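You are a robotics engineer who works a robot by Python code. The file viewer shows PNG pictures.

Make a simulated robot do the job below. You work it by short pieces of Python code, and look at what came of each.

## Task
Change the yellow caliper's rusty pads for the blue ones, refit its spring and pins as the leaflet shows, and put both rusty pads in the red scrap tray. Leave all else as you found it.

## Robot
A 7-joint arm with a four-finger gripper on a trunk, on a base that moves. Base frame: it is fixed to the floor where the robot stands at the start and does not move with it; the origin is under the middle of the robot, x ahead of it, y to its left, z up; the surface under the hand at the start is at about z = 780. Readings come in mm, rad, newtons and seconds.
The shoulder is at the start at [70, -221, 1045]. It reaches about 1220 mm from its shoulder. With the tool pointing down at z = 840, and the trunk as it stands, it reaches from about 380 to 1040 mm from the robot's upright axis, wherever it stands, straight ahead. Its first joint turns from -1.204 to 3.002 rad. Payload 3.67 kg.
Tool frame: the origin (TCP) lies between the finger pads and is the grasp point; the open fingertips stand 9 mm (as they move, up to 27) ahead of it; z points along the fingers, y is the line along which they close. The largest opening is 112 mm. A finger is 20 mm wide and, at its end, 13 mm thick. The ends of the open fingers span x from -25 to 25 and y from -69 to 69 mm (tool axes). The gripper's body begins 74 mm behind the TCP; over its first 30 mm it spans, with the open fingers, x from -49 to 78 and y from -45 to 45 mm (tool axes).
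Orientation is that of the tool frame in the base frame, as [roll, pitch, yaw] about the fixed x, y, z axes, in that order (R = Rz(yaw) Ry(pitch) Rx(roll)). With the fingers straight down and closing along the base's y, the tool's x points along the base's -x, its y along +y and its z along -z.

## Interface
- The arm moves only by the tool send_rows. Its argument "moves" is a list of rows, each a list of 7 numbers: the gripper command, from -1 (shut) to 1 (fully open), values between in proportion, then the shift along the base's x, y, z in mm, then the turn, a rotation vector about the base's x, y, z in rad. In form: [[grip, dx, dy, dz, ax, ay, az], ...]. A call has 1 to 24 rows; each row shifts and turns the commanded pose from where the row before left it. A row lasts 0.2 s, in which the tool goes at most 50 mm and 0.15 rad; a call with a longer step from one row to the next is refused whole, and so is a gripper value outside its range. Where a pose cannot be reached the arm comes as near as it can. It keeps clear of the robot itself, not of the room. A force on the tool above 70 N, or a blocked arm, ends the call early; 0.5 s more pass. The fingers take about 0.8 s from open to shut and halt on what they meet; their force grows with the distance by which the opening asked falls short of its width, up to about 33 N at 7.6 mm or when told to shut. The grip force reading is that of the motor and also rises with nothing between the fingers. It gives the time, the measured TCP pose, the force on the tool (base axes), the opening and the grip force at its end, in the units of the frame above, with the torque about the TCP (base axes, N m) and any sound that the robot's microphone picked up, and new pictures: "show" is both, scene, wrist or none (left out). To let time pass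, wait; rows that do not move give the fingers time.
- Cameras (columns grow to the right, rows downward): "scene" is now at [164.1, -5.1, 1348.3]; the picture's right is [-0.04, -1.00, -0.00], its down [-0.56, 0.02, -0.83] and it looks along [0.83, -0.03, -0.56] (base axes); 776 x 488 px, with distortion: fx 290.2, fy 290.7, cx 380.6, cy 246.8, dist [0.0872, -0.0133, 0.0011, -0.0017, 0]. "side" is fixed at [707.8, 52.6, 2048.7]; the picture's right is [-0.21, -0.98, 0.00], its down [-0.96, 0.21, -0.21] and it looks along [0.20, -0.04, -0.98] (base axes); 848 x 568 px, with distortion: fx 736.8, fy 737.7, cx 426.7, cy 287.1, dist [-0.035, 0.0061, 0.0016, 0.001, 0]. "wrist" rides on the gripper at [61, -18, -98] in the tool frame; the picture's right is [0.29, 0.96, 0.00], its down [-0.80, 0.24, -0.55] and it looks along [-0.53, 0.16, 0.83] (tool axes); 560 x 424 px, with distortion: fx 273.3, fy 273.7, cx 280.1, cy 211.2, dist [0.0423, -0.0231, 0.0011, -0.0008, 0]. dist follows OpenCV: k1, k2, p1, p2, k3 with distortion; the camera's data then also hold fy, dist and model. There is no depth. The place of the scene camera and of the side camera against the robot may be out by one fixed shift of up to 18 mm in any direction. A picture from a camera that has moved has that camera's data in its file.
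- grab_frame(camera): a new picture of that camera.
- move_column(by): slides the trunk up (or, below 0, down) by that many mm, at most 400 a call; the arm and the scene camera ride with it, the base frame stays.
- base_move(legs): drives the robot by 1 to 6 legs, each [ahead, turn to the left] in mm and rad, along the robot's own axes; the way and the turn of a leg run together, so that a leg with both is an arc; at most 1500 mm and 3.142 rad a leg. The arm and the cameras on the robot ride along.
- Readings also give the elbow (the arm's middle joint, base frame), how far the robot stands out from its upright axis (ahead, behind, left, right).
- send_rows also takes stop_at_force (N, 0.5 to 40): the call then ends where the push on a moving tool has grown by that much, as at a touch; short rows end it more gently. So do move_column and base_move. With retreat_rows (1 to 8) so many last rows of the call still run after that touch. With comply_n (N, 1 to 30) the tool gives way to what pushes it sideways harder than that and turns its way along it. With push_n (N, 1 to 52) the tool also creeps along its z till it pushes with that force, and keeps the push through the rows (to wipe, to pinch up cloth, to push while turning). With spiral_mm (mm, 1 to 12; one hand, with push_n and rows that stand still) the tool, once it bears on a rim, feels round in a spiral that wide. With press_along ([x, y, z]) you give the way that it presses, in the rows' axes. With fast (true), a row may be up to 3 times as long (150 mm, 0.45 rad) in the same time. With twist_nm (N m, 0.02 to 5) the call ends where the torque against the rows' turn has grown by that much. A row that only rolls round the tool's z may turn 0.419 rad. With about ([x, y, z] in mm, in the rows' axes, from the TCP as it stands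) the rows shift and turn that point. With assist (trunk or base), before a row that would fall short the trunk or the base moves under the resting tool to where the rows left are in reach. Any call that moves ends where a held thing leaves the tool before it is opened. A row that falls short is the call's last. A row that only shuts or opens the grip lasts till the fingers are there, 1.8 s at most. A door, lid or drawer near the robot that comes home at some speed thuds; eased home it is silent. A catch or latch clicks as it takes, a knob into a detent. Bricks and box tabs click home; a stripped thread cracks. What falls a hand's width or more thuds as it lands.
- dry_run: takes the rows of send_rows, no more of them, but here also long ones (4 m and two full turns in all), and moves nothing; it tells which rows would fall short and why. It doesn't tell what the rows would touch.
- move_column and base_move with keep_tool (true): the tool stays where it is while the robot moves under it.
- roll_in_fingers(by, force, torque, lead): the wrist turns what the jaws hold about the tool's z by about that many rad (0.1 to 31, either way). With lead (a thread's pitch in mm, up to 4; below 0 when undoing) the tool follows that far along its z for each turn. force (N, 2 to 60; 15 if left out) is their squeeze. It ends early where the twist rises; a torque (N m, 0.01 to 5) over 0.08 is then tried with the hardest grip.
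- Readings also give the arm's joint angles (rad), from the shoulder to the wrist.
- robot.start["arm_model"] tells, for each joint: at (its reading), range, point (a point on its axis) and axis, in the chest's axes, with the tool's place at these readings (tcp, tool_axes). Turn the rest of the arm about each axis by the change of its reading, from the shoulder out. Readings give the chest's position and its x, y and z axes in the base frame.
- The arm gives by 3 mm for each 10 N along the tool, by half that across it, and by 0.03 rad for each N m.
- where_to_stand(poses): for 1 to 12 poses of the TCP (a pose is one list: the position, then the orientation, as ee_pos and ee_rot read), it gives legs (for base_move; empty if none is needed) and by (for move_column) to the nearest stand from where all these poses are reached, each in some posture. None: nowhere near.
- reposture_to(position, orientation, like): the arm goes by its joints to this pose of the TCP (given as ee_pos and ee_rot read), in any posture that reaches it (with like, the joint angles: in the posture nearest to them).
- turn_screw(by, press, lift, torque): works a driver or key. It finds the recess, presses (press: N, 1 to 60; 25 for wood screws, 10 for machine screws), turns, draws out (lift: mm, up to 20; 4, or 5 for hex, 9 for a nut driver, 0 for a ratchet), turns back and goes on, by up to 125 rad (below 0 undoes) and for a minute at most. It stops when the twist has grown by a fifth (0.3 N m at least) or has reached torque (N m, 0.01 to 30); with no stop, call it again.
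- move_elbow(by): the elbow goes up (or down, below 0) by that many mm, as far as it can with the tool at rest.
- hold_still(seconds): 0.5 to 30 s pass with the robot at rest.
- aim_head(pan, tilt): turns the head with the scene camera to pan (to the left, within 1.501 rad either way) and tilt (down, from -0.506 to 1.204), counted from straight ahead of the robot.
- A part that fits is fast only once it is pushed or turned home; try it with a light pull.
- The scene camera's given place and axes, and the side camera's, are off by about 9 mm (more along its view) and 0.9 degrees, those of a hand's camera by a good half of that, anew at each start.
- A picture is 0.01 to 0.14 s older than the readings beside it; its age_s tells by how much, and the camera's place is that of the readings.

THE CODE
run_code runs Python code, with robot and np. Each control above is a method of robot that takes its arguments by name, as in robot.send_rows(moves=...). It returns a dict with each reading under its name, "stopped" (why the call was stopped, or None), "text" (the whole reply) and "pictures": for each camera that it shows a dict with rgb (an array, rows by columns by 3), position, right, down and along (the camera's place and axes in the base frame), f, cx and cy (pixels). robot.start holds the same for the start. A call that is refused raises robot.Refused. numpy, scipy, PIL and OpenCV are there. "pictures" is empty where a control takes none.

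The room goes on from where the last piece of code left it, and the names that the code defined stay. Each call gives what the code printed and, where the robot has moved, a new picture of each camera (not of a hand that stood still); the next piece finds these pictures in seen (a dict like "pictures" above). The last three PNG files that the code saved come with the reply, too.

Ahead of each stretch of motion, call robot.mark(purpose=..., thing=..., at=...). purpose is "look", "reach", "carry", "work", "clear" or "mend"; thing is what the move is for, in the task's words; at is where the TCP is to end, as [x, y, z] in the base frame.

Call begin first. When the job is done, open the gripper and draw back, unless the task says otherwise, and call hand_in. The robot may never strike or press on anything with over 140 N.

Request:
begin()

```text
The code runs in /workdir/runs/start0.
clock: 0.0
ee_pos: [473.2, -561.6, 1227.4]
ee_rot: [3.141, 0.0, 3.14]
ft_force: [0.2, 0.1, -0.2]
wrist_torque: [0.0, 0.0, -0.01]
width: 112.2
finger_force: 0.0
joint angles: [2.96, -0.119, -0.881, 1.843, 0.225, -1.279, -0.934]
elbow: [189.0, -186.8, 1553.2]
trunk travel left (down, up): [-493.0, 347.0]
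robot x, y, heading: [2.9, -0.0, 0.001]
stands out: [535.0, 280.0, 300.0, 639.0]
chest position: [0.4, 0.6, 1045.6]
chest axes: [[1.0, 0.0, -0.0001], [0.0, 1.0, 0.0002], [0.0001, -0.0002, 1.0]]
head pan, tilt: [-0.042, 0.592]
at 0 s; pictures: scene, wrist, side
```

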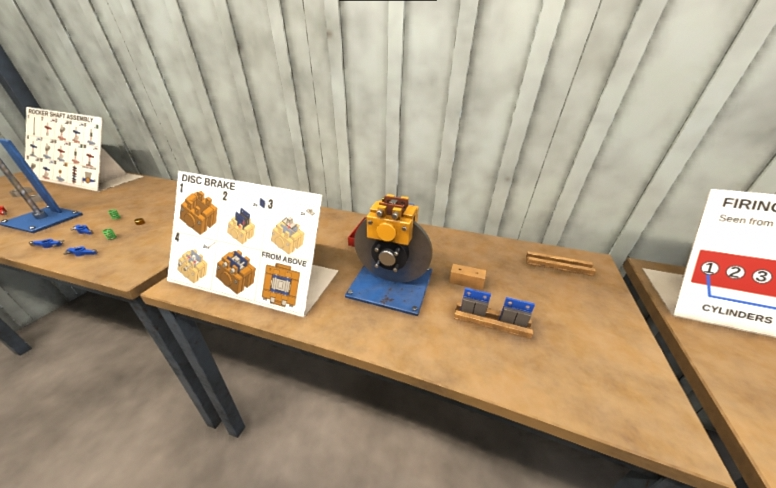

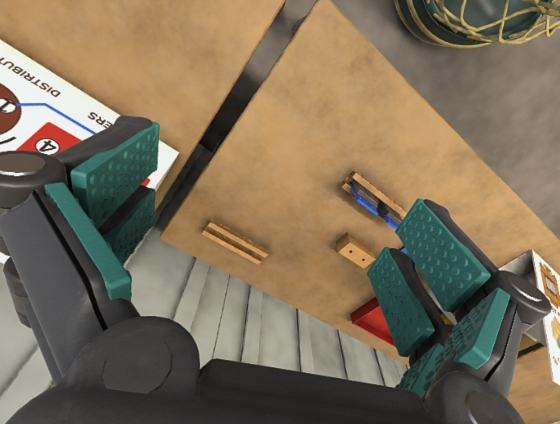

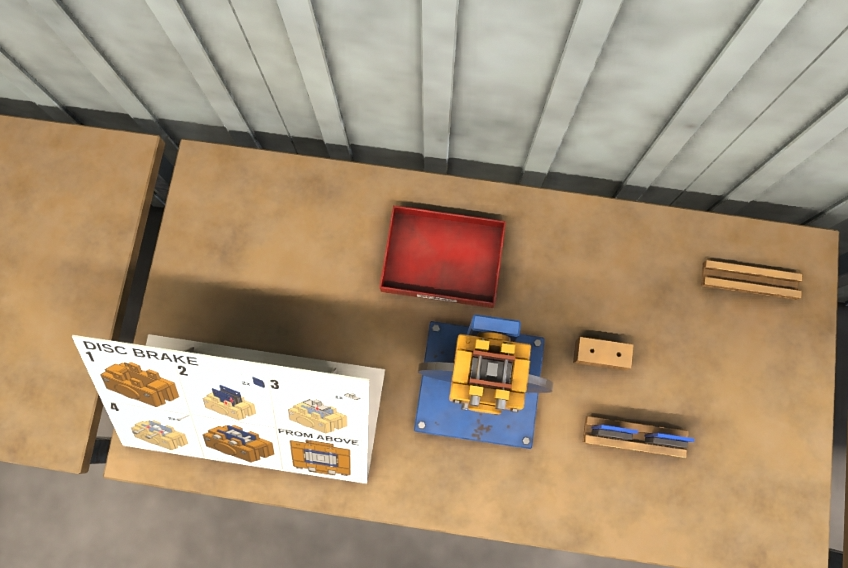

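```python
from PIL import Image
import cv2, os
print(robot.start.keys())
print(robot.start['text'])
for k,v in robot.start['pictures'].items():
    print(k,{a:b for a,b in v.items() if a!='rgb'})
print(robot.start['arm_model'])
def crop(p,box,s,name):
    im=Image.fromarray(p['rgb'] if isinstance(p,dict) else p).crop(box)
    im=im.resize((int(im.width*s),int(im.height*s)),Image.BICUBIC); im.save(name)
P=robot.start['pictures']
crop(P['scene'],(160,160,340,325),6,'a.png')
crop(P['side'],(400,300,570,460),6,'b.png')
crop(P['side'],(60,320,400,500),4,'c.png')
```

```text
dict_keys(['stopped', 'text', 'clock', 'ee_pos', 'ee_rot', 'ft_force', 'wrist_torque', 'width', 'finger_force', 'joint angles', 'elbow', 'trunk travel left (down, up)', 'robot x, y, heading', 'stands out', 'chest position', 'chest axes', 'head pan, tilt', 'pictures', 'arm_model'])
clock: 0.0
ee_pos: [473.2, -561.6, 1227.4]
ee_rot: [3.141, 0.0, 3.14]
ft_force: [0.2, 0.1, -0.2]
wrist_torque: [0.0, 0.0, -0.01]
width: 112.2
finger_force: 0.0
joint angles: [2.96, -0.119, -0.881, 1.843, 0.225, -1.279, -0.934]
elbow: [189.0, -186.8, 1553.2]
trunk travel left (down, up): [-493.0, 347.0]
robot x, y, heading: [2.9, -0.0, 0.001]
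stands out: [535.0, 280.0, 300.0, 639.0]
chest position: [0.4, 0.6, 1045.6]
chest axes: [[1.0, 0.0, -0.0001], [0.0, 1.0, 0.0002], [0.0001, -0.0002, 1.0]]
head pan, tilt: [-0.042, 0.592]
scene {'position': array([ 164.1,   -5.1, 1348.3]), 'right': array([-4.220e-02, -9.991e-01, -2.000e-04]), 'down': array([-0.558 ,  0.0237, -0.8295]), 'along': array([ 0.8288, -0.0349, -0.5585]), 'f': 290.2, 'cx': 380.6, 'cy': 246.8, 'fy': 290.7, 'dist': array([ 0.0872, -0.0133,  0.0011, -0.0017,  0.    ]), 'model': 'radial', 'age_s': 0.042}
wrist {'position': array([ 412.2, -579.4, 1323.7]), 'right': array([-2.884e-01,  9.575e-01, -6.000e-04]), 'down': array([0.7975, 0.2406, 0.5533]), 'along': array([ 0.5299,  0.159 , -0.833 ]), 'f': 273.3, 'cx': 280.1, 'cy': 211.2, 'fy': 273.7, 'dist': array([ 0.0423, -0.0231,  0.0011, -0.0008,  0.    ]), 'model': 'radial', 'age_s': 0.02}
side {'position': array([ 707.8,   52.6, 2048.7]), 'right': array([-0.2133, -0.977 ,  0.    ]), 'down': array([-0.9553,  0.2086, -0.2095]), 'along': array([ 0.2047, -0.0447, -0.9778]), 'f': 736.8, 'cx': 426.7, 'cy': 287.1, 'fy': 737.7, 'dist': array([-0.035 ,  0.0061,  0.0016,  0.001 ,  0.    ]), 'model': 'radial', 'age_s': 0.038}
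{'at': [2.96008, -0.11851, -0.88157, 1.84324, 0.22462, -1.2795, -0.9334], 'range': [[-1.15192, 2.96706], [-0.40143, 2.56563], [-2.56563, 2.56563], [0.03491, 2.51327], [-2.86234, 2.86234], [-2.00713, 2.00713], [-3.00197, 3.00197]], 'point': [[69.9, -136.0, 0.1], [69.9, -221.3, 0.1], [97.9, -202.8, 152.4], [186.6, -187.7, 507.0], [286.8, -309.3, 497.1], [472.9, -560.6, 403.5], [472.9, -560.6, 348.5]], 'axis': [[0.0, -1.0, 0.0002], [0.9836, 0.0, -0.1805], [0.1793, 0.1185, 0.9766], [0.7455, 0.6314, -0.2134], [0.57, -0.7699, -0.2868], [-0.8037, -0.595, 0.0], [0.0002, -0.0003, -1.0]], 'slides': [False, False, False, False, False, False, False], 'tcp': [472.9, -560.7, 182.0], 'tool_axes': [[-1.0, 0.0001, -0.0002], [0.0001, 1.0, -0.0003], [0.0002, -0.0003, -1.0]]}
at 0 s; pictures: a.png, b.png, c.png
```

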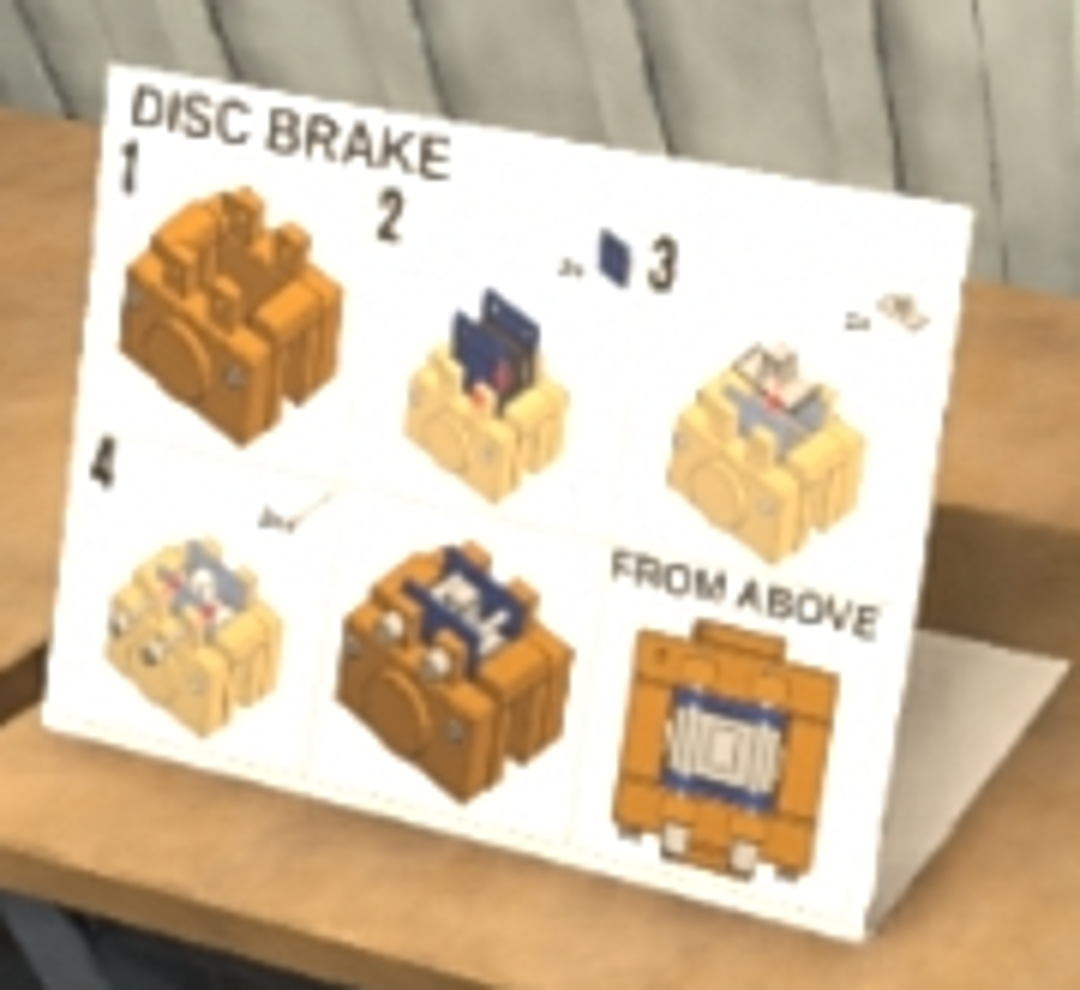

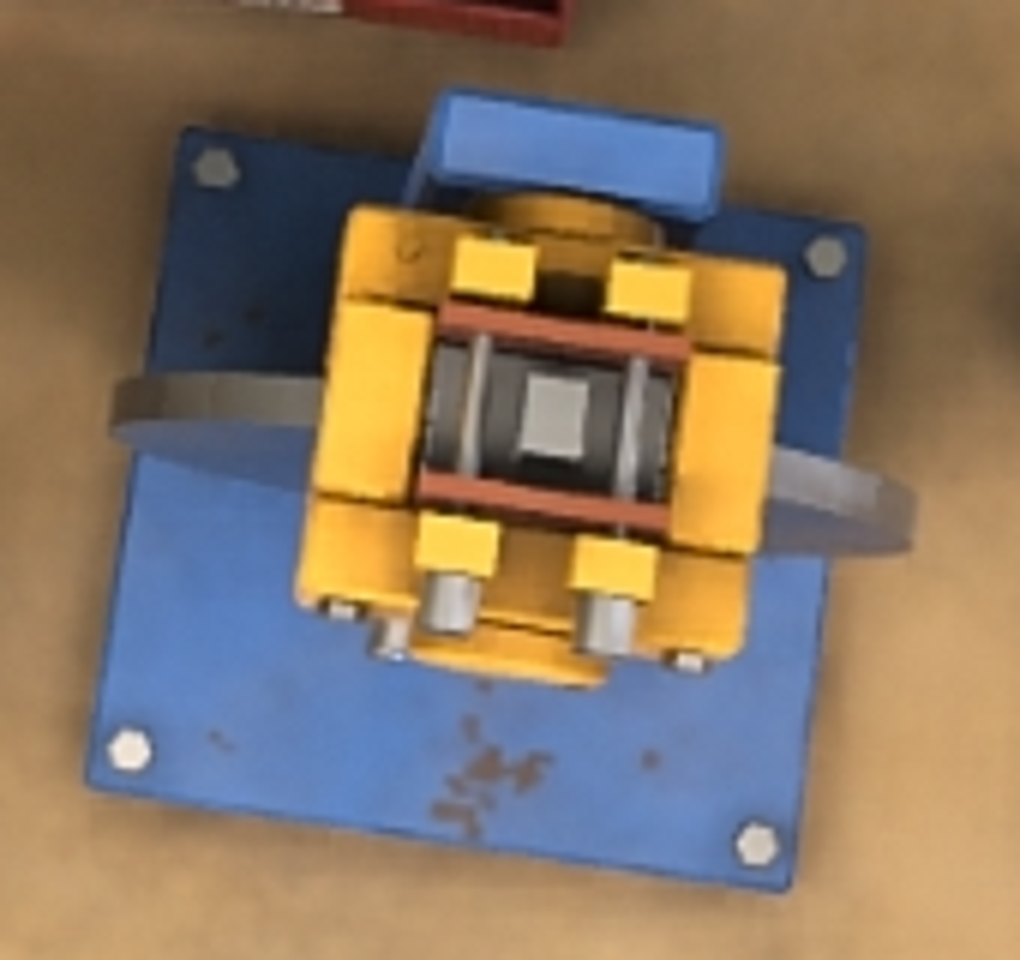

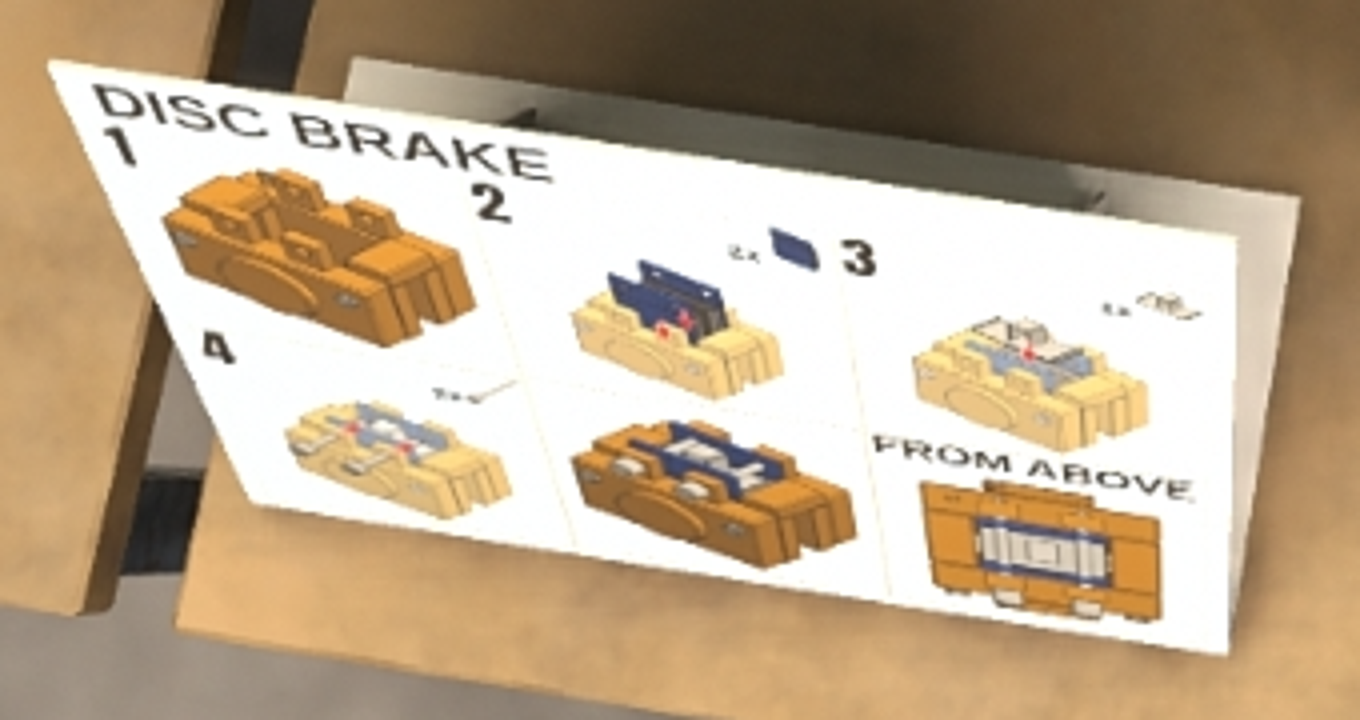

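```python
crop(P['scene'],(335,180,445,325),8,'a.png')
crop(P['scene'],(440,240,610,345),7,'b.png')
crop(P['side'],(560,240,820,470),5,'c.png')
```

```text
at 0 s; pictures: a.png, b.png, c.png
```

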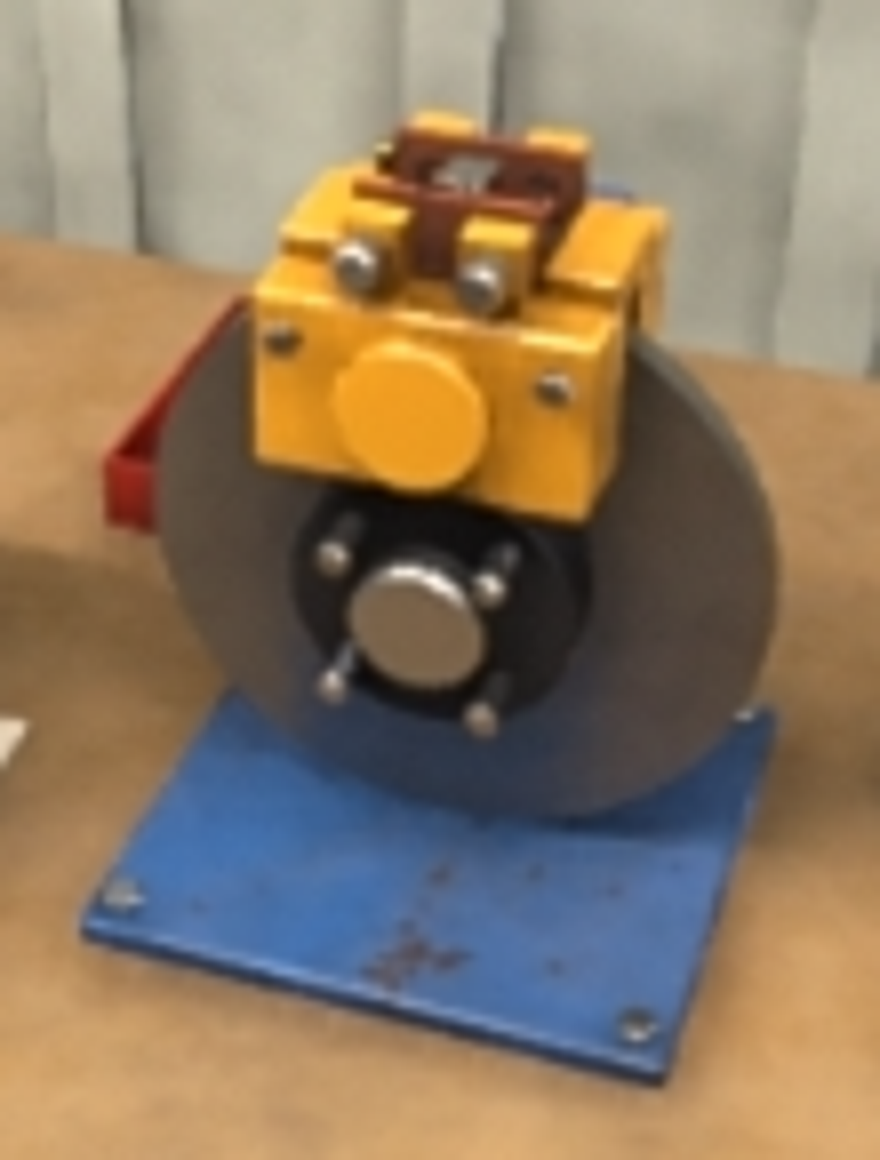

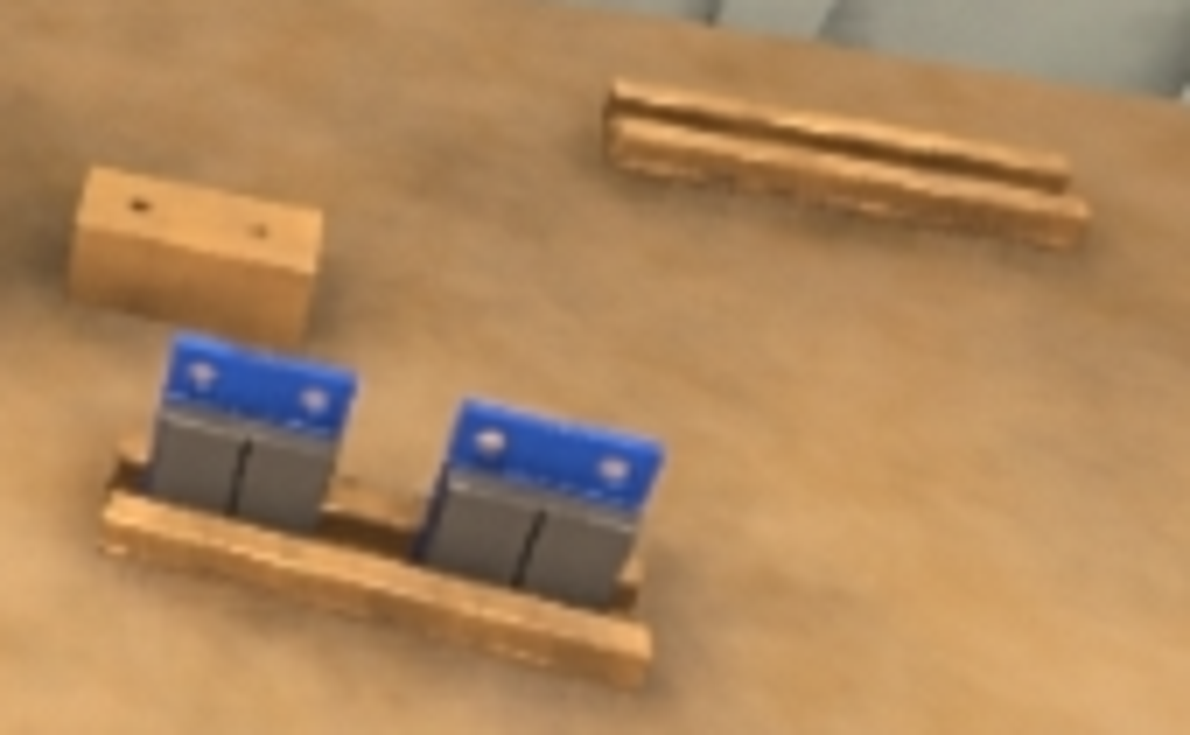

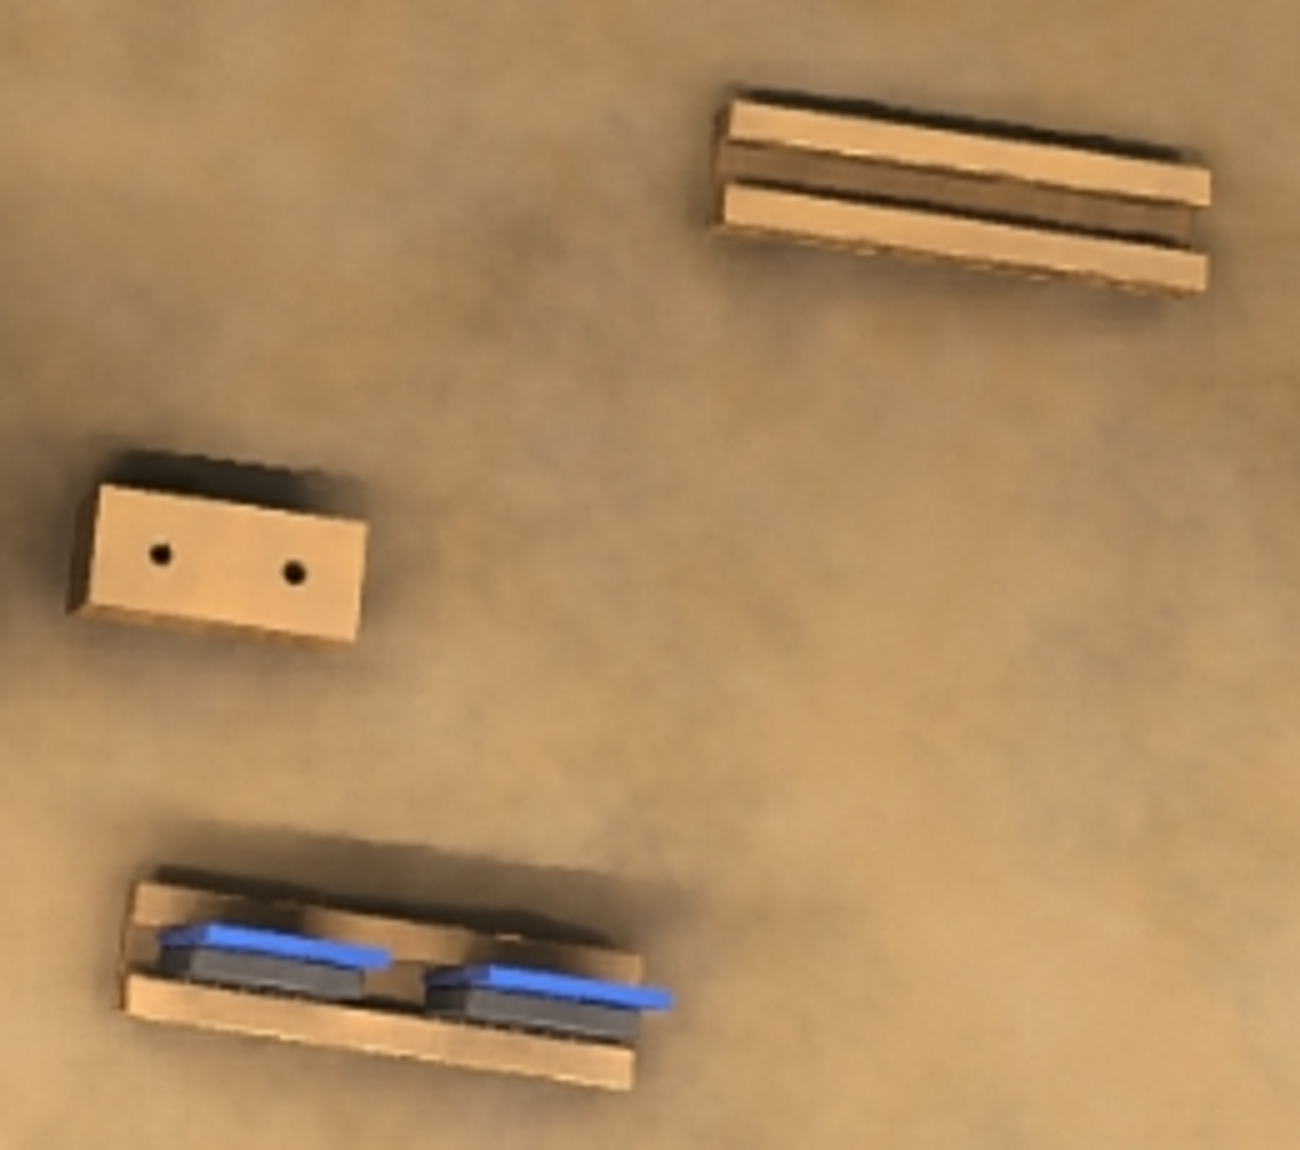

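```python
from scipy.spatial.transform import Rotation as Rot
np.set_printoptions(precision=2,suppress=True,linewidth=150)
def KD(p): return np.array([[p['f'],0,p['cx']],[0,p.get('fy',p['f']),p['cy']],[0,0,1.]]), np.array(p.get('dist',np.zeros(5)),float)
def CR(p): return np.array([p['right'],p['down'],p['along']],float).T
def ray(p,u,v):
    K,D=KD(p)
    n=cv2.undistortPointsIter(np.array([[[u,v]]],float),K,D,None,None,(cv2.TERM_CRITERIA_COUNT|cv2.TERM_CRITERIA_EPS,50,1e-9))[0,0]
    d=CR(p)@np.array([n[0],n[1],1]); return np.array(p['position'],float), d/np.linalg.norm(d)
def proj(p,X):
    K,D=KD(p); X=np.atleast_2d(np.array(X,float))
    c=(X-np.array(p['position']))@CR(p)
    return cv2.projectPoints(c,np.zeros(3),np.zeros(3),K,D)[0].reshape(-1,2)
def onz(p,u,v,z):
    o,d=ray(p,u,v); return o+d*(z-o[2])/d[2]
def tri(obs):
    A=np.zeros((3,3));b=np.zeros(3);R=[]
    for p,u,v in obs:
        o,d=ray(p,u,v);M=np.eye(3)-np.outer(d,d);A+=M;b+=M@o;R.append((o,M))
    X=np.linalg.solve(A,b); return X,[round(float(np.linalg.norm(M@(X-o))),1) for o,M in R]
def uc(box,s,x,y): return (box[0]+x/s-0.5, box[1]+y/s-0.5)
sc,sd=P['scene'],P['side']
A=lambda x,y:(sc,*uc((335,180),8,x,y)); B=lambda x,y:(sd,*uc((400,300),6,x,y))
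for n,a,b in [('boltFL',(120,890),(128,750)),('boltFR',(636,1022),(757,845)),('pinL',(352,268),(447,625)),('pinR',(478,290),(605,648)),
 ('plateFL',(82,920),(86,780)),('plateFR',(666,1070),(792,888)),('padfront L',(355,182),(420,483)),('padfront R',(552,210),(670,516)),('padbackL',(397,135),(440,315)),('padbackR',(583,160),(690,347)),('knob',(467,168),(555,415)),
 ('lugFL',(378,213),(458,545)),('lugFR',(497,232),(615,567)),('lugBL',(443,122),(495,268)),('lugBR',(558,138),(650,290))]:
    print(n,*tri([A(*a),B(*b)]))
A2=lambda x,y:(sc,*uc((440,240),7,x,y)); B2=lambda x,y:(sd,*uc((560,240),5,x,y))
for n,a,b in [('h1',(139,205),(160,553)),('h2',(258,230),(294,572)),('pad1L',(175,337),(207,932)),('pad1R',(357,373),(390,958)),('pad2L',(463,402),(490,973)),('pad2R',(664,443),(672,999)),('rackFL',(103,510),(125,1012)),('rackFR',(650,650),(632,1087)),('rack2 BL',(615,80),(733,100)),('rack2FR',(1088,215),(1207,290))]:
    print(n,*tri([A2(*a),B2(*b)]))
for uv in [(393,206),(505,221),(495,303),(381,288)]: print(onz(sd,*uv,820))
for uv in [(181,141),(838,231),(105,476)]: print(onz(sd,*uv,780))
for uv in [(143,298),(611,254),(720,480)]: print(onz(sc,*uv,780))
```

```text
boltFL [742.22  54.   820.91] [1.0, 1.0]
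boltFR [ 680.49 -108.97  816.09] [1.5, 1.5]
pinL [ 747.51  -23.1  1046.55] [1.9, 1.9]
pinR [ 734.91  -57.12 1045.45] [2.3, 2.3]
plateFL [737.    66.85 813.  ] [1.2, 1.2]
plateFR [ 667.02 -116.66  808.99] [1.6, 1.6]
padfront L [ 778.87  -24.31 1057.95] [2.7, 2.7]
padfront R [ 759.63  -78.33 1057.12] [3.8, 3.8]
padbackL [ 814.7   -37.85 1056.19] [3.2, 3.2]
padbackR [ 795.48  -91.66 1055.66] [3.6, 3.6]
knob [ 787.09  -57.34 1057.83] [2.8, 2.8]
lugFL [ 763.81  -29.99 1055.31] [3.0, 3.0]
lugFR [ 751.51  -63.02 1054.74] [2.9, 2.9]
lugBL [ 822.3   -52.32 1056.75] [3.2, 3.2]
lugBR [ 809.89  -85.79 1056.32] [3.6, 3.6]
h1 [ 798.61 -249.15  840.1 ] [3.6, 3.6]
h2 [ 782.93 -291.51  838.81] [3.9, 3.9]
pad1L [ 677.47 -222.79  879.88] [3.3, 3.3]
pad1R [ 657.21 -276.5   880.94] [3.4, 3.4]
pad2L [ 645.7  -306.85  878.28] [3.6, 3.6]
pad2R [ 625.36 -360.53  879.12] [3.9, 3.9]
rackFL [ 657.17 -202.64  819.49] [2.1, 2.1]
rackFR [ 597.06 -360.74  816.41] [3.1, 3.1]
rack2 BL [ 908.66 -492.39  817.54] [5.9, 5.9]
rack2FR [ 809.01 -633.23  816.98] [5.5, 5.5]
[1119.12   23.11  820.  ]
[1050.8  -161.74  820.  ]
[ 913.37 -110.97  820.  ]
[980.13  72.91 820.  ]
[1340.8   380.28  780.  ]
[ 916.77 -753.92  780.  ]
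[772.14 593.25 780.  ]
[791.15 602.76 780.  ]
[ 934.93 -787.35  780.  ]
[ 350.44 -533.17  780.  ]
at 0 s; pictures: none, as the robot has not moved
```

```python
w=P['wrist']
crop(w,(0,0,560,424),2.5,'a.png')
def Rm(r): return Rot.from_euler('xyz',r).as_matrix()
T0=np.array(robot.start['ee_pos']);R0=Rm(robot.start['ee_rot'])
def overlay(p,box,s,name,pts=(),lines=(),col=(255,0,255)):
    im=Image.fromarray(p['rgb']).crop(box); im=np.array(im.resize((int(im.width*s),int(im.height*s)),Image.BICUBIC))
    f=lambda uv:(int(round((uv[0]+.5-box[0])*s)),int(round((uv[1]+.5-box[1])*s)))
    for X in pts: cv2.circle(im,f(proj(p,X)[0]),3,col,-1)
    for L in lines:
        q=proj(p,L)
        for i in range(len(q)-1): cv2.line(im,f(q[i]),f(q[i+1]),col,1,cv2.LINE_AA)
    Image.fromarray(im).save(name)
pts=[T0+R0@np.array([x,y,9]) for x in(-25,-5,5,25) for y in (-56,56)]+[T0]
overlay(w,(0,0,560,424),2.5,'a.png',pts)
```

```text
at 0 s; pictures: a.png
```

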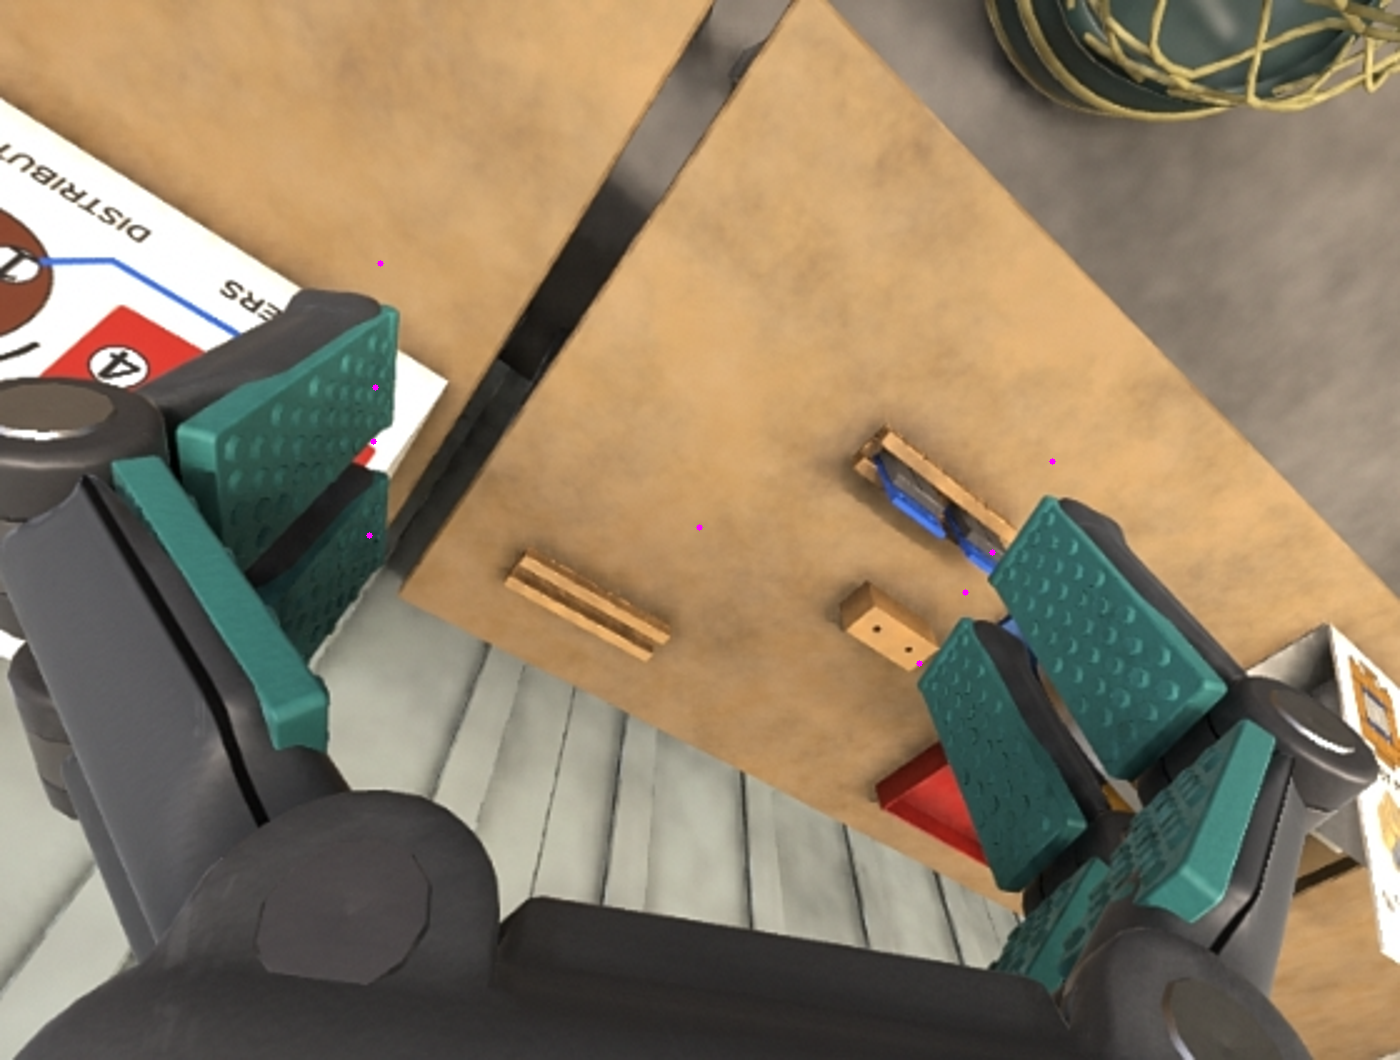

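```python
from scipy.optimize import least_squares
camT0=R0.T@(np.array(w['position'])-T0); camR0=R0.T@CR(w)
print(camT0,camR0)
tipobs=[((25,-56,9),(398,310)),((5,-56,9),(392,425)),((-5,-56,9),(388,475)),((-25,-56,9),(386,562)),((25,56,9),(1047,497)),((5,56,9),(990,580)),((-5,56,9),(962,620)),((-25,56,9),(919,685))]
def mkcam(base,pos,R): 
    q=dict(base); q['position']=pos; q['right'],q['down'],q['along']=R.T; return q
def f(x):
    c=mkcam(w,camT0+x[:3],Rot.from_rotvec(x[3:6]).as_matrix()@camR0)
    r=[proj(c,X)[0]-np.array(uc((0,0),2.5,*uv)) for X,uv in tipobs]
    return np.r_[np.ravel(r),x[:3]/5,x[3:6]/0.008]
s=least_squares(f,np.zeros(6),x_scale=[1,1,1,.01,.01,.01]);print(s.x[:3],np.degrees(s.x[3:]),s.fun)
hd=np.radians(-20.6)
def axes(h): return np.array([np.cos(h),np.sin(h),0]),np.array([-np.sin(h),np.cos(h),0])
a,l=axes(hd); Z=np.array([0,0,1.])
def ori(h,th,flip=False):
    # tool z pitched th (deg) below horizontal along heading h; camera above/ahead unless flip
    a,l=axes(h);t=np.radians(th)
    z=a*np.cos(t)-Z*np.sin(t); x=a*np.sin(t)+Z*np.cos(t)
    if flip:x=-x
    return np.array([x,np.cross(z,x),z]).T
def eul(R): return Rot.from_matrix(R).as_euler('xyz')
def rv(Ra,Rb): return Rot.from_matrix(Rb@Ra.T).as_rotvec()
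def dry(poses,T=None,R=None):
    T=T0 if T is None else T; R=R0 if R is None else R; rows=[]
    for p,r in poses:
        rows.append([1,*(np.array(p)-T),*rv(R,r)]);T=np.array(p,float);R=r
    o=robot.dry_run(moves=[[float(v) for v in r] for r in rows]); return o['text']
print(rv(R0,ori(hd,45)))
print(dry([((700,-45,1040),ori(hd,45))]))
for n,p,r in [('pin',(700,-45,1035),ori(hd,45)),('pinout',(610,20,1035),ori(hd,45)),('block',(810,-260,890),ori(hd,135)),('pad',(780,-50,1060),ori(hd,90)),('pad',(780,-50,1060),ori(hd,90,True)),('tray',(1015,-45,880),ori(hd,90)),('tray',(1015,-45,860),ori(hd,60)),('rack',(640,-330,870),ori(hd,90))]:
    print(n,robot.where_to_stand(poses=[[*map(float,p),*map(float,eul(r))]])['text'])
```

```text
[ 60.97 -17.84 -96.31] [[ 0.29 -0.8  -0.53]
 [ 0.96  0.24  0.16]
 [ 0.   -0.55  0.83]]
[ 6.39 -2.44  0.01] [ 0.22 -0.12  0.  ] [ 0.2  -0.35  0.1   0.04  0.56  0.11 -0.76  0.56  0.11 -0.54 -0.42  0.38  0.53 -0.55 -0.48  0.37  1.28 -0.49  0.    0.48 -0.27  0.  ]
[-1.07  0.2   2.59]
would fall short: row 1 (row 1: the arm would meet the robot's body; short by 513.0 mm and 2.426 rad; another posture of the arm reaches the last pose; with assist the robot looks for a place from which the rows are in reach)
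pin legs: []
by: 0.0
pinout legs: []
by: 0.0
block legs: [[150.0, 0.0]]
by: 0.0
pad legs: []
by: 0.0
pad legs: []
by: 0.0
tray legs: [[0.0, 0.464], [167.7, 0.0], [0.0, -0.464]]
by: 0.0
tray legs: [[75.0, 0.0]]
by: 0.0
rack legs: []
by: 0.0
at 0 s; pictures: scene, wrist, side
```

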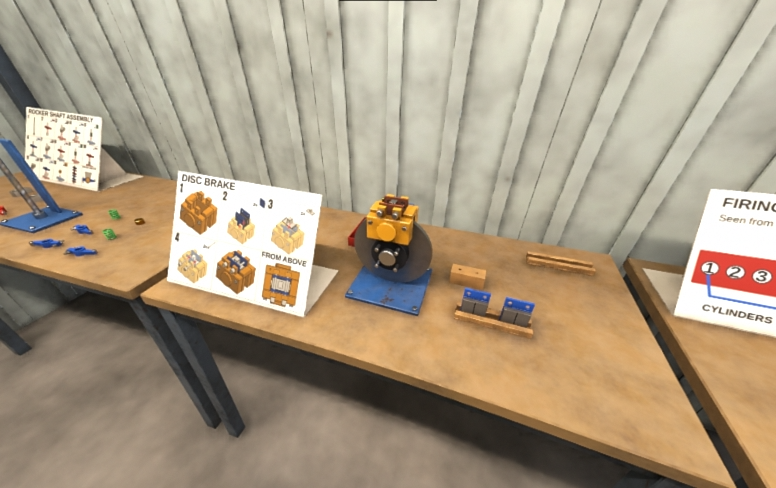

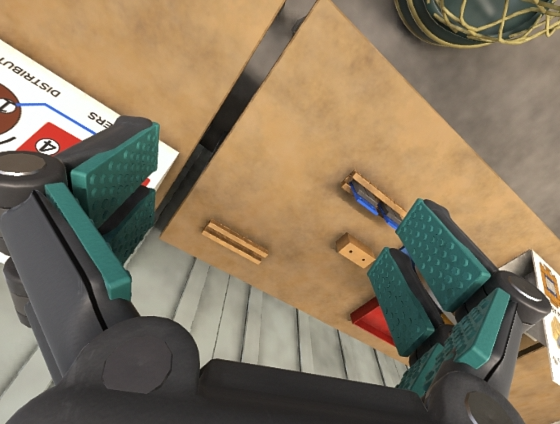

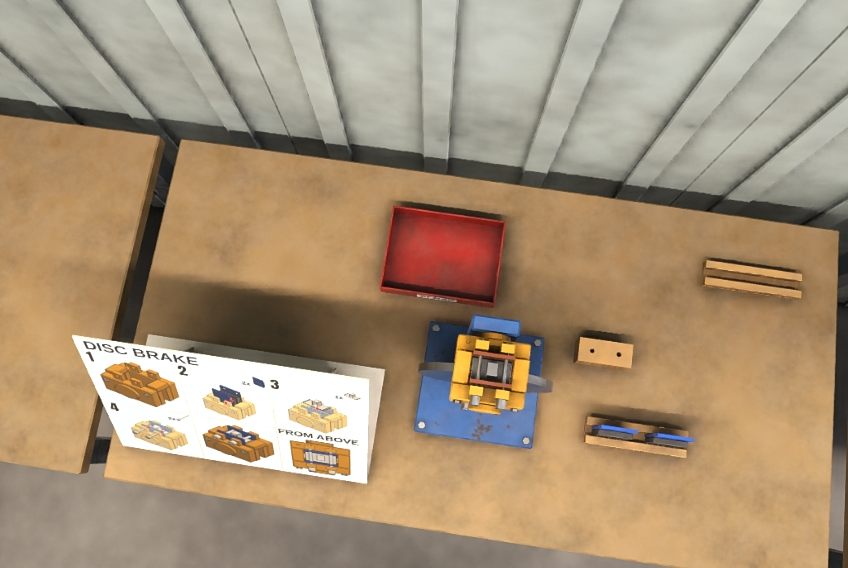

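```python
AM=robot.start['arm_model']; q0=np.array(AM['at']); RNG=np.array(AM['range'])
def fk(q,chest=None,cax=None):
    Rr=np.eye(3);t=np.zeros(3);pts=[]
    for i in range(7):
        p=np.array(AM['point'][i]);ax=np.array(AM['axis'][i]);ax/=np.linalg.norm(ax)
        pts.append(Rr@p+t)
        Ri=cv2.Rodrigues(ax*(q[i]-q0[i]))[0]
        t=t+Rr@(p-Ri@p);Rr=Rr@Ri
    T=Rr@np.array(AM['tcp'])+t;R=Rr@np.array(AM['tool_axes']).T
    if chest is not None:
        C=np.eye(3) if cax is None else cax
        return C@T+chest,C@R,np.array(pts)@C.T+chest
    return T,R,np.array(pts)
def ik(T,R,qs,chest,C=None,wq=1.0):
    def f(q):
        t,r,_=fk(q,chest,C); return np.r_[(t-T),300*rv(r,R),wq*(q-qs)]
    s=least_squares(f,np.clip(qs,RNG[:,0]+.03,RNG[:,1]-.03),bounds=(RNG[:,0]+.02,RNG[:,1]-.02)); return s.x,np.linalg.norm(s.fun[:6])
def Rz(t): return Rot.from_euler('z',t).as_matrix()
keys=[('pin',(720,-45,1050),ori(hd,45)),('pinout',(630,20,1050),ori(hd,45)),('block135',(810,-280,890),ori(hd,135)),('block L',(790,-290,890),ori(hd-np.pi/2,135)),('block R',(790,-250,890),ori(hd+np.pi/2,135)),('block F',(770,-270,890),ori(hd+np.pi,135)),('pad',(780,-50,1060),ori(hd,90)),('padflip',(780,-50,1060),ori(hd,90,True)),('tray90',(1015,-45,880),ori(hd,90)),('tray60',(1015,-45,860),ori(hd,60)),('rack',(640,-330,870),ori(hd,90)),('rackflip',(640,-330,870),ori(hd,90,True))]
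for base in [(0,0,0),(150,0,0),(170,200,hd),(150,100,0)]:
    ch=np.array([base[0],base[1],1045.6]);C=Rz(base[2]);print(base)
    for n,p,r in keys:
        best=None
        for j7 in(-2,0,2):
          for j5 in (0,):
            qs=np.array([2.5,0,-.5,1.6,j5,-1,j7]);q,e=ik(np.array(p,float),r,qs,ch,C)
            c=e+np.linalg.norm((q-qs)[:6])
            if best is None or c<best[0]:best=(c,q,e)
        print('  ',n,best[1],round(best[2],1),fk(best[1],ch,C)[2][3].round())
```

```text
(0, 0, 0)
   pin [ 2.94 -0.38  0.25  2.06 -0.87 -0.29 -1.56] 0.0 [ 199.  -19. 1508.]
   pinout [ 2.95 -0.15  0.6   2.17 -1.27 -0.65 -1.13] 0.0 [ 198. -122. 1541.]
   block135 [ 2.1   0.17  0.04  1.09  0.08 -1.77 -2.88] 0.0 [ 532. -308. 1271.]
   block L [ 2.46  0.5   0.02  1.75  0.62 -0.72 -2.02] 0.0 [ 387. -468. 1378.]
   block R [ 2.27 -0.38 -0.22  1.49 -0.31 -1.18  2.18] 0.0 [ 464.  -35. 1332.]
   block F [ 2.55 -0.23 -0.14  2.12  0.21  0.28  0.25] 0.0 [ 381. -106. 1448.]
   pad [ 2.63 -0.11  0.21  1.55 -0.01 -1.07 -2.54] 0.0 [ 354. -157. 1478.]
   padflip [ 2.65 -0.33 -0.03  1.55  0.35 -1.11  0.34] 0.0 [ 334.  -52. 1462.]
   tray90 [ 1.98 -0.21 -0.03  0.71  0.11 -1.26 -2.64] 0.0 [ 552. -116. 1213.]
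   tray60 [ 2.17 -0.33 -0.06  1.19 -0.15 -0.54 -2.37] 0.0 [ 497.  -52. 1292.]
   rack [ 2.64  0.26 -0.05  2.05 -0.36 -0.6  -2.65] 0.0 [ 342. -357. 1469.]
   rackflip [ 2.61  0.02 -0.21  2.05  0.17 -0.57  0.02] 0.0 [ 364. -240. 1476.]
(150, 0, 0)
   pin [ 2.95  0.08  0.67  2.36 -1.46 -0.81 -1.  ] 0.0 [ 349. -241. 1550.]
   pinout [ 2.95  0.07  0.94  2.41 -1.34 -0.97 -0.89] 0.0 [ 342. -228. 1552.]
   block135 [ 2.35  0.27  0.06  1.61 -0.02 -1.49 -2.83] 0.0 [ 603. -358. 1372.]
   block L [ 2.7   0.65 -0.08  2.11  0.51 -0.54 -2.05] 0.0 [ 429. -537. 1404.]
   block R [ 2.5  -0.38 -0.06  1.91 -0.41 -1.    2.34] 0.0 [ 539.  -30. 1411.]
   block F [ 2.7  -0.22 -0.09  2.46  0.18  0.48  0.27] 0.0 [ 468. -110. 1490.]
   pad [ 2.86 -0.04  0.32  1.93 -0.07 -0.94 -2.43] 0.0 [ 396. -190. 1535.]
   padflip [ 2.93 -0.33  0.1   1.93  0.36 -0.99  0.33] 0.0 [ 361.  -50. 1518.]
   tray90 [ 2.31 -0.15  0.16  1.39 -0.02 -0.91 -2.55] 0.0 [ 623. -137. 1365.]
   tray60 [ 2.42 -0.38  0.06  1.68 -0.29 -0.3  -2.17] 0.0 [ 564.  -26. 1385.]
   rack [ 2.83  0.26 -0.16  2.39 -0.47 -0.44 -2.58] 0.0 [ 407. -360. 1512.]
   rackflip [ 2.79  0.05 -0.26  2.39  0.11 -0.4   0.  ] 0.0 [ 433. -257. 1520.]
(170, 200, np.float64(-0.3595378259108319))
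   pin [ 2.92  0.17  0.59  2.36 -1.74 -0.59 -1.16] 0.0 [ 266. -146. 1542.]
   pinout [ 2.95  0.23  0.84  2.49 -1.6  -0.78 -1.1 ] 8.8 [ 240. -162. 1544.]
   block135 [ 2.12 -0.25 -0.4   1.25  0.33 -1.75  2.86] 0.0 [ 621.  -81. 1280.]
   block L [ 2.43  0.43  0.05  1.73  0.52 -0.93 -2.16] 0.0 [ 399. -351. 1380.]
   block R [ 2.45 -0.38  0.01  1.77 -0.6  -0.94  2.23] 0.0 [ 540.   31. 1394.]
   block F [ 2.62 -0.   -0.02  2.25 -0.05  0.41  0.04] 0.0 [ 429. -133. 1479.]
   pad [ 2.78 -0.01  0.4   1.84 -0.16 -0.98 -2.67] 0.0 [ 364.  -90. 1521.]
   padflip [ 2.86 -0.27  0.18  1.84  0.25 -0.99  0.11] 0.0 [ 370.   43. 1516.]
   tray90 [ 2.25 -0.25  0.25  1.23 -0.05 -0.99 -2.77] 0.0 [ 593.  -48. 1332.]
   tray60 [ 2.39 -0.36  0.2   1.59 -0.32 -0.28 -2.43] 0.0 [ 557.   21. 1377.]
   rack [ 2.58 -0.15 -0.34  2.08  0.53 -0.62  2.48] 0.0 [ 465.  -80. 1464.]
   rackflip [ 2.64  0.1  -0.17  2.08 -0.02 -0.55 -0.18] 0.0 [ 399. -185. 1482.]
(150, 100, 0)
   pin [ 2.95  0.32  0.55  2.45 -1.64 -0.87 -1.06] 0.0 [ 347. -265. 1530.]
   pinout [ 2.95  0.27  0.82  2.49 -1.42 -1.02 -0.98] 19.1 [ 343. -233. 1540.]
   block135 [ 2.22 -0.08 -0.53  1.55  0.38 -1.62  2.87] 0.0 [ 653.  -96. 1334.]
   block L [ 2.74  0.66 -0.25  2.    0.48 -0.72 -2.12] 0.0 [ 411. -449. 1403.]
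   block R [ 2.44 -0.38 -0.27  1.94 -0.36 -0.86  2.17] 0.0 [ 559.   63. 1396.]
   block F [ 2.69  0.   -0.25  2.44  0.04  0.51  0.13] 0.0 [ 478. -133. 1498.]
   pad [ 2.89  0.07  0.19  1.98 -0.14 -0.93 -2.53] 0.0 [ 385. -148. 1539.]
   padflip [ 2.91 -0.24 -0.03  1.98  0.3  -0.96  0.21] 0.0 [ 371.    1. 1529.]
   tray90 [ 2.33 -0.03  0.11  1.44 -0.08 -0.89 -2.63] 0.0 [ 623. -101. 1375.]
   tray60 [ 2.42 -0.27 -0.02  1.74 -0.28 -0.23 -2.31] 0.0 [ 578.   15. 1399.]
   rack [ 2.67 -0.05 -0.56  2.31  0.6  -0.52  2.48] 0.0 [ 486. -116. 1494.]
   rackflip [ 2.78  0.17 -0.43  2.31  0.01 -0.43 -0.11] 0.0 [ 430. -224. 1512.]
at 0 s; pictures: none, as the robot has not moved
```

```python
def segd(p,a_,b_):
    t=np.clip((p-a_)@(b_-a_)/((b_-a_)@(b_-a_)),0,1);return np.linalg.norm(p-a_-t*(b_-a_))
cal=[np.array(v,float) for v in [(822,-52,1050),(810,-86,1050),(764,-30,1050),(751,-63,1050),(800,-125,1035),(860,-100,1010)]]
for base in [(0,0),(0,100),(80,0),(80,100),(80,200),(130,150)]:
    ch=np.array([base[0],0,1045.6+base[1]]);print(base)
    for n,p,r in [keys[0],keys[1],keys[3],keys[6],keys[10],('tray',(1005,-60,880),ori(hd,90)),('tray',(1005,-60,880),ori(hd,70))]:
        qs=np.array([2.4,0.2,-.3,1.6,0,-1,-2]);q,e=ik(np.array(p,float),r,qs,ch)
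        pts=fk(q,ch)[2]
        print('  ',n,q,round(e,1),pts[3].round(),round(min(segd(c,pts[4],pts[5]) for c in cal)))
print(onz(w,480,10,0),onz(w,480,10,300))
def via(Ta,Ra,Tb,hb,thb,ha,tha,n):
    return [(Ta+(np.array(Tb)-Ta)*t,ori(ha+(hb-ha)*t,tha+(thb-tha)*t)) for t in np.linspace(0,1,n+1)[1:]]
print(ori(-np.pi,90),R0)
print(dry(via(T0,R0,(700,-45,1150),hd,45,-np.pi,90,10)))
```

```text
(0, 0)
   pin [ 2.94 -0.38  0.25  2.06 -0.87 -0.29 -1.56] 0.0 [ 199.  -19. 1508.] 248
   pinout [ 2.95 -0.15  0.6   2.17 -1.27 -0.65 -1.13] 0.0 [ 198. -122. 1541.] 338
   block L [ 2.46  0.56  0.08  1.75  0.5  -0.68 -1.93] 0.0 [ 378. -495. 1365.] 319
   pad [ 2.61 -0.04  0.29  1.55 -0.12 -1.08 -2.45] 0.0 [ 362. -188. 1476.] 233
   rack [ 2.64  0.3  -0.02  2.05 -0.44 -0.61 -2.58] 0.0 [ 339. -376. 1465.] 266
   tray [ 2.02 -0.15  0.09  0.79 -0.02 -1.22 -2.6 ] 0.0 [ 549. -141. 1234.] 117
   tray [ 2.17 -0.21  0.07  1.12 -0.19 -0.75 -2.44] 0.0 [ 510. -111. 1302.] 91
(0, 100)
   pin [ 2.67 -0.1   0.44  2.11 -1.69 -0.63 -0.87] 0.0 [ 332. -151. 1591.] 248
   pinout [ 2.89 -0.38  0.51  2.22 -1.47 -0.45 -0.78] 0.0 [ 218.  -11. 1599.] 338
   block L [ 2.28  0.63  0.16  1.73  0.49 -0.58 -2.02] 0.0 [ 414. -522. 1396.] 319
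   pad [ 2.52 -0.05  0.28  1.62 -0.15 -0.91 -2.43] 0.0 [ 401. -184. 1546.] 233
   rack [ 2.47  0.28 -0.04  2.05 -0.48 -0.44 -2.55] 0.0 [ 410. -367. 1513.] 266
   tray [ 1.91 -0.15  0.08  0.8  -0.03 -1.11 -2.6 ] 0.0 [ 566. -140. 1283.] 132
   tray [ 2.05 -0.22  0.04  1.12 -0.21 -0.64 -2.4 ] 0.0 [ 535. -104. 1349.] 99
(80, 0)
   pin [ 2.95 -0.07  0.51  2.23 -1.39 -0.61 -1.11] 0.0 [ 281. -165. 1547.] 248
   pinout [ 2.95 -0.01  0.78  2.31 -1.35 -0.84 -0.98] 0.0 [ 276. -190. 1551.] 338
   block L [ 2.59  0.63  0.02  1.95  0.46 -0.59 -1.95] 0.0 [ 403. -528. 1383.] 319
   pad [ 2.74 -0.    0.33  1.76 -0.15 -1.   -2.39] 0.0 [ 386. -207. 1510.] 233
   rack [ 2.75  0.3  -0.08  2.24 -0.49 -0.53 -2.54] 0.0 [ 374. -377. 1490.] 266
   tray [ 2.2  -0.11  0.18  1.18 -0.09 -1.02 -2.54] 0.0 [ 588. -159. 1321.] 145
   tray [ 2.32 -0.21  0.12  1.42 -0.24 -0.61 -2.36] 0.0 [ 547. -109. 1364.] 102
(80, 100)
   pin [ 2.69  0.01  0.58  2.28 -1.76 -0.81 -0.77] 0.0 [ 404. -208. 1601.] 248
   pinout [ 2.86 -0.2   0.71  2.36 -1.57 -0.71 -0.65] 0.0 [ 315.  -96. 1624.] 338
   block L [ 2.39  0.73  0.12  1.93  0.41 -0.47 -2.03] 0.0 [ 442. -566. 1406.] 319
   pad [ 2.63 -0.02  0.32  1.83 -0.19 -0.82 -2.36] 0.0 [ 434. -198. 1582.] 233
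   rack [ 2.54  0.26 -0.1   2.24 -0.53 -0.31 -2.51] 0.0 [ 464. -360. 1538.] 266
   tray [ 2.09 -0.11  0.17  1.18 -0.11 -0.91 -2.53] 0.0 [ 616. -156. 1369.] 158
   tray [ 2.19 -0.24  0.08  1.41 -0.26 -0.49 -2.32] 0.0 [ 581.  -94. 1410.] 108
(80, 200)
   pin [ 2.41  0.08  0.63  2.28 -2.01 -1.03 -0.6 ] 0.0 [ 519. -242. 1613.] 248
   pinout [ 2.48 -0.1   0.77  2.36 -1.87 -1.06 -0.43] 0.0 [ 488. -145. 1635.] 338
   block L [ 2.16  0.81  0.24  1.87  0.38 -0.39 -2.11] 0.0 [ 474. -590. 1421.] 319
   pad [ 2.5  -0.06  0.3   1.87 -0.22 -0.65 -2.34] 0.0 [ 488. -181. 1641.] 233
   rack [ 2.32  0.22 -0.11  2.19 -0.52 -0.13 -2.5 ] 0.0 [ 546. -338. 1564.] 266
   tray [ 1.95 -0.13  0.15  1.14 -0.12 -0.82 -2.53] 0.0 [ 642. -151. 1404.] 166
   tray [ 2.05 -0.27  0.02  1.37 -0.26 -0.39 -2.28] 0.0 [ 611.  -79. 1442.] 113
(130, 150)
   pin [ 2.55  0.08  0.68  2.38 -1.9  -1.01 -0.61] 0.0 [ 512. -240. 1613.] 248
   pinout [ 2.67 -0.12  0.84  2.45 -1.72 -0.98 -0.45] 0.0 [ 457. -132. 1640.] 338
   block L [ 2.35  0.84  0.13  2.02  0.33 -0.36 -2.06] 0.0 [ 475. -606. 1415.] 319
   pad [ 2.63 -0.03  0.33  1.98 -0.22 -0.68 -2.31] 0.0 [ 483. -194. 1632.] 233
   rack [ 2.45  0.21 -0.16  2.33 -0.54 -0.12 -2.51] 0.0 [ 550. -336. 1564.] 266
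   tray [ 2.1  -0.1   0.19  1.35 -0.16 -0.76 -2.48] 0.0 [ 664. -161. 1426.] 172
   tray [ 2.19 -0.28  0.06  1.55 -0.27 -0.35 -2.26] 0.0 [ 626.  -73. 1456.] 114
[137.98 144.09   0.  ] [200.13 -19.88 300.  ]
[[-1. -0. -0.]
 [-0.  1. -0.]
 [ 0.  0. -1.]] [[-1.  0.  0.]
 [ 0.  1.  0.]
 [ 0.  0. -1.]]
would fall short: row 3, 4, 5, 6, 7, 8, 9, 10 (row 3: the arm would meet the robot's body; short by 12.0 mm and 0.052 rad; another posture of the arm reaches the last pose; with assist the robot looks for a place from which the rows are in reach)
at 0 s; pictures: scene, wrist, side
```

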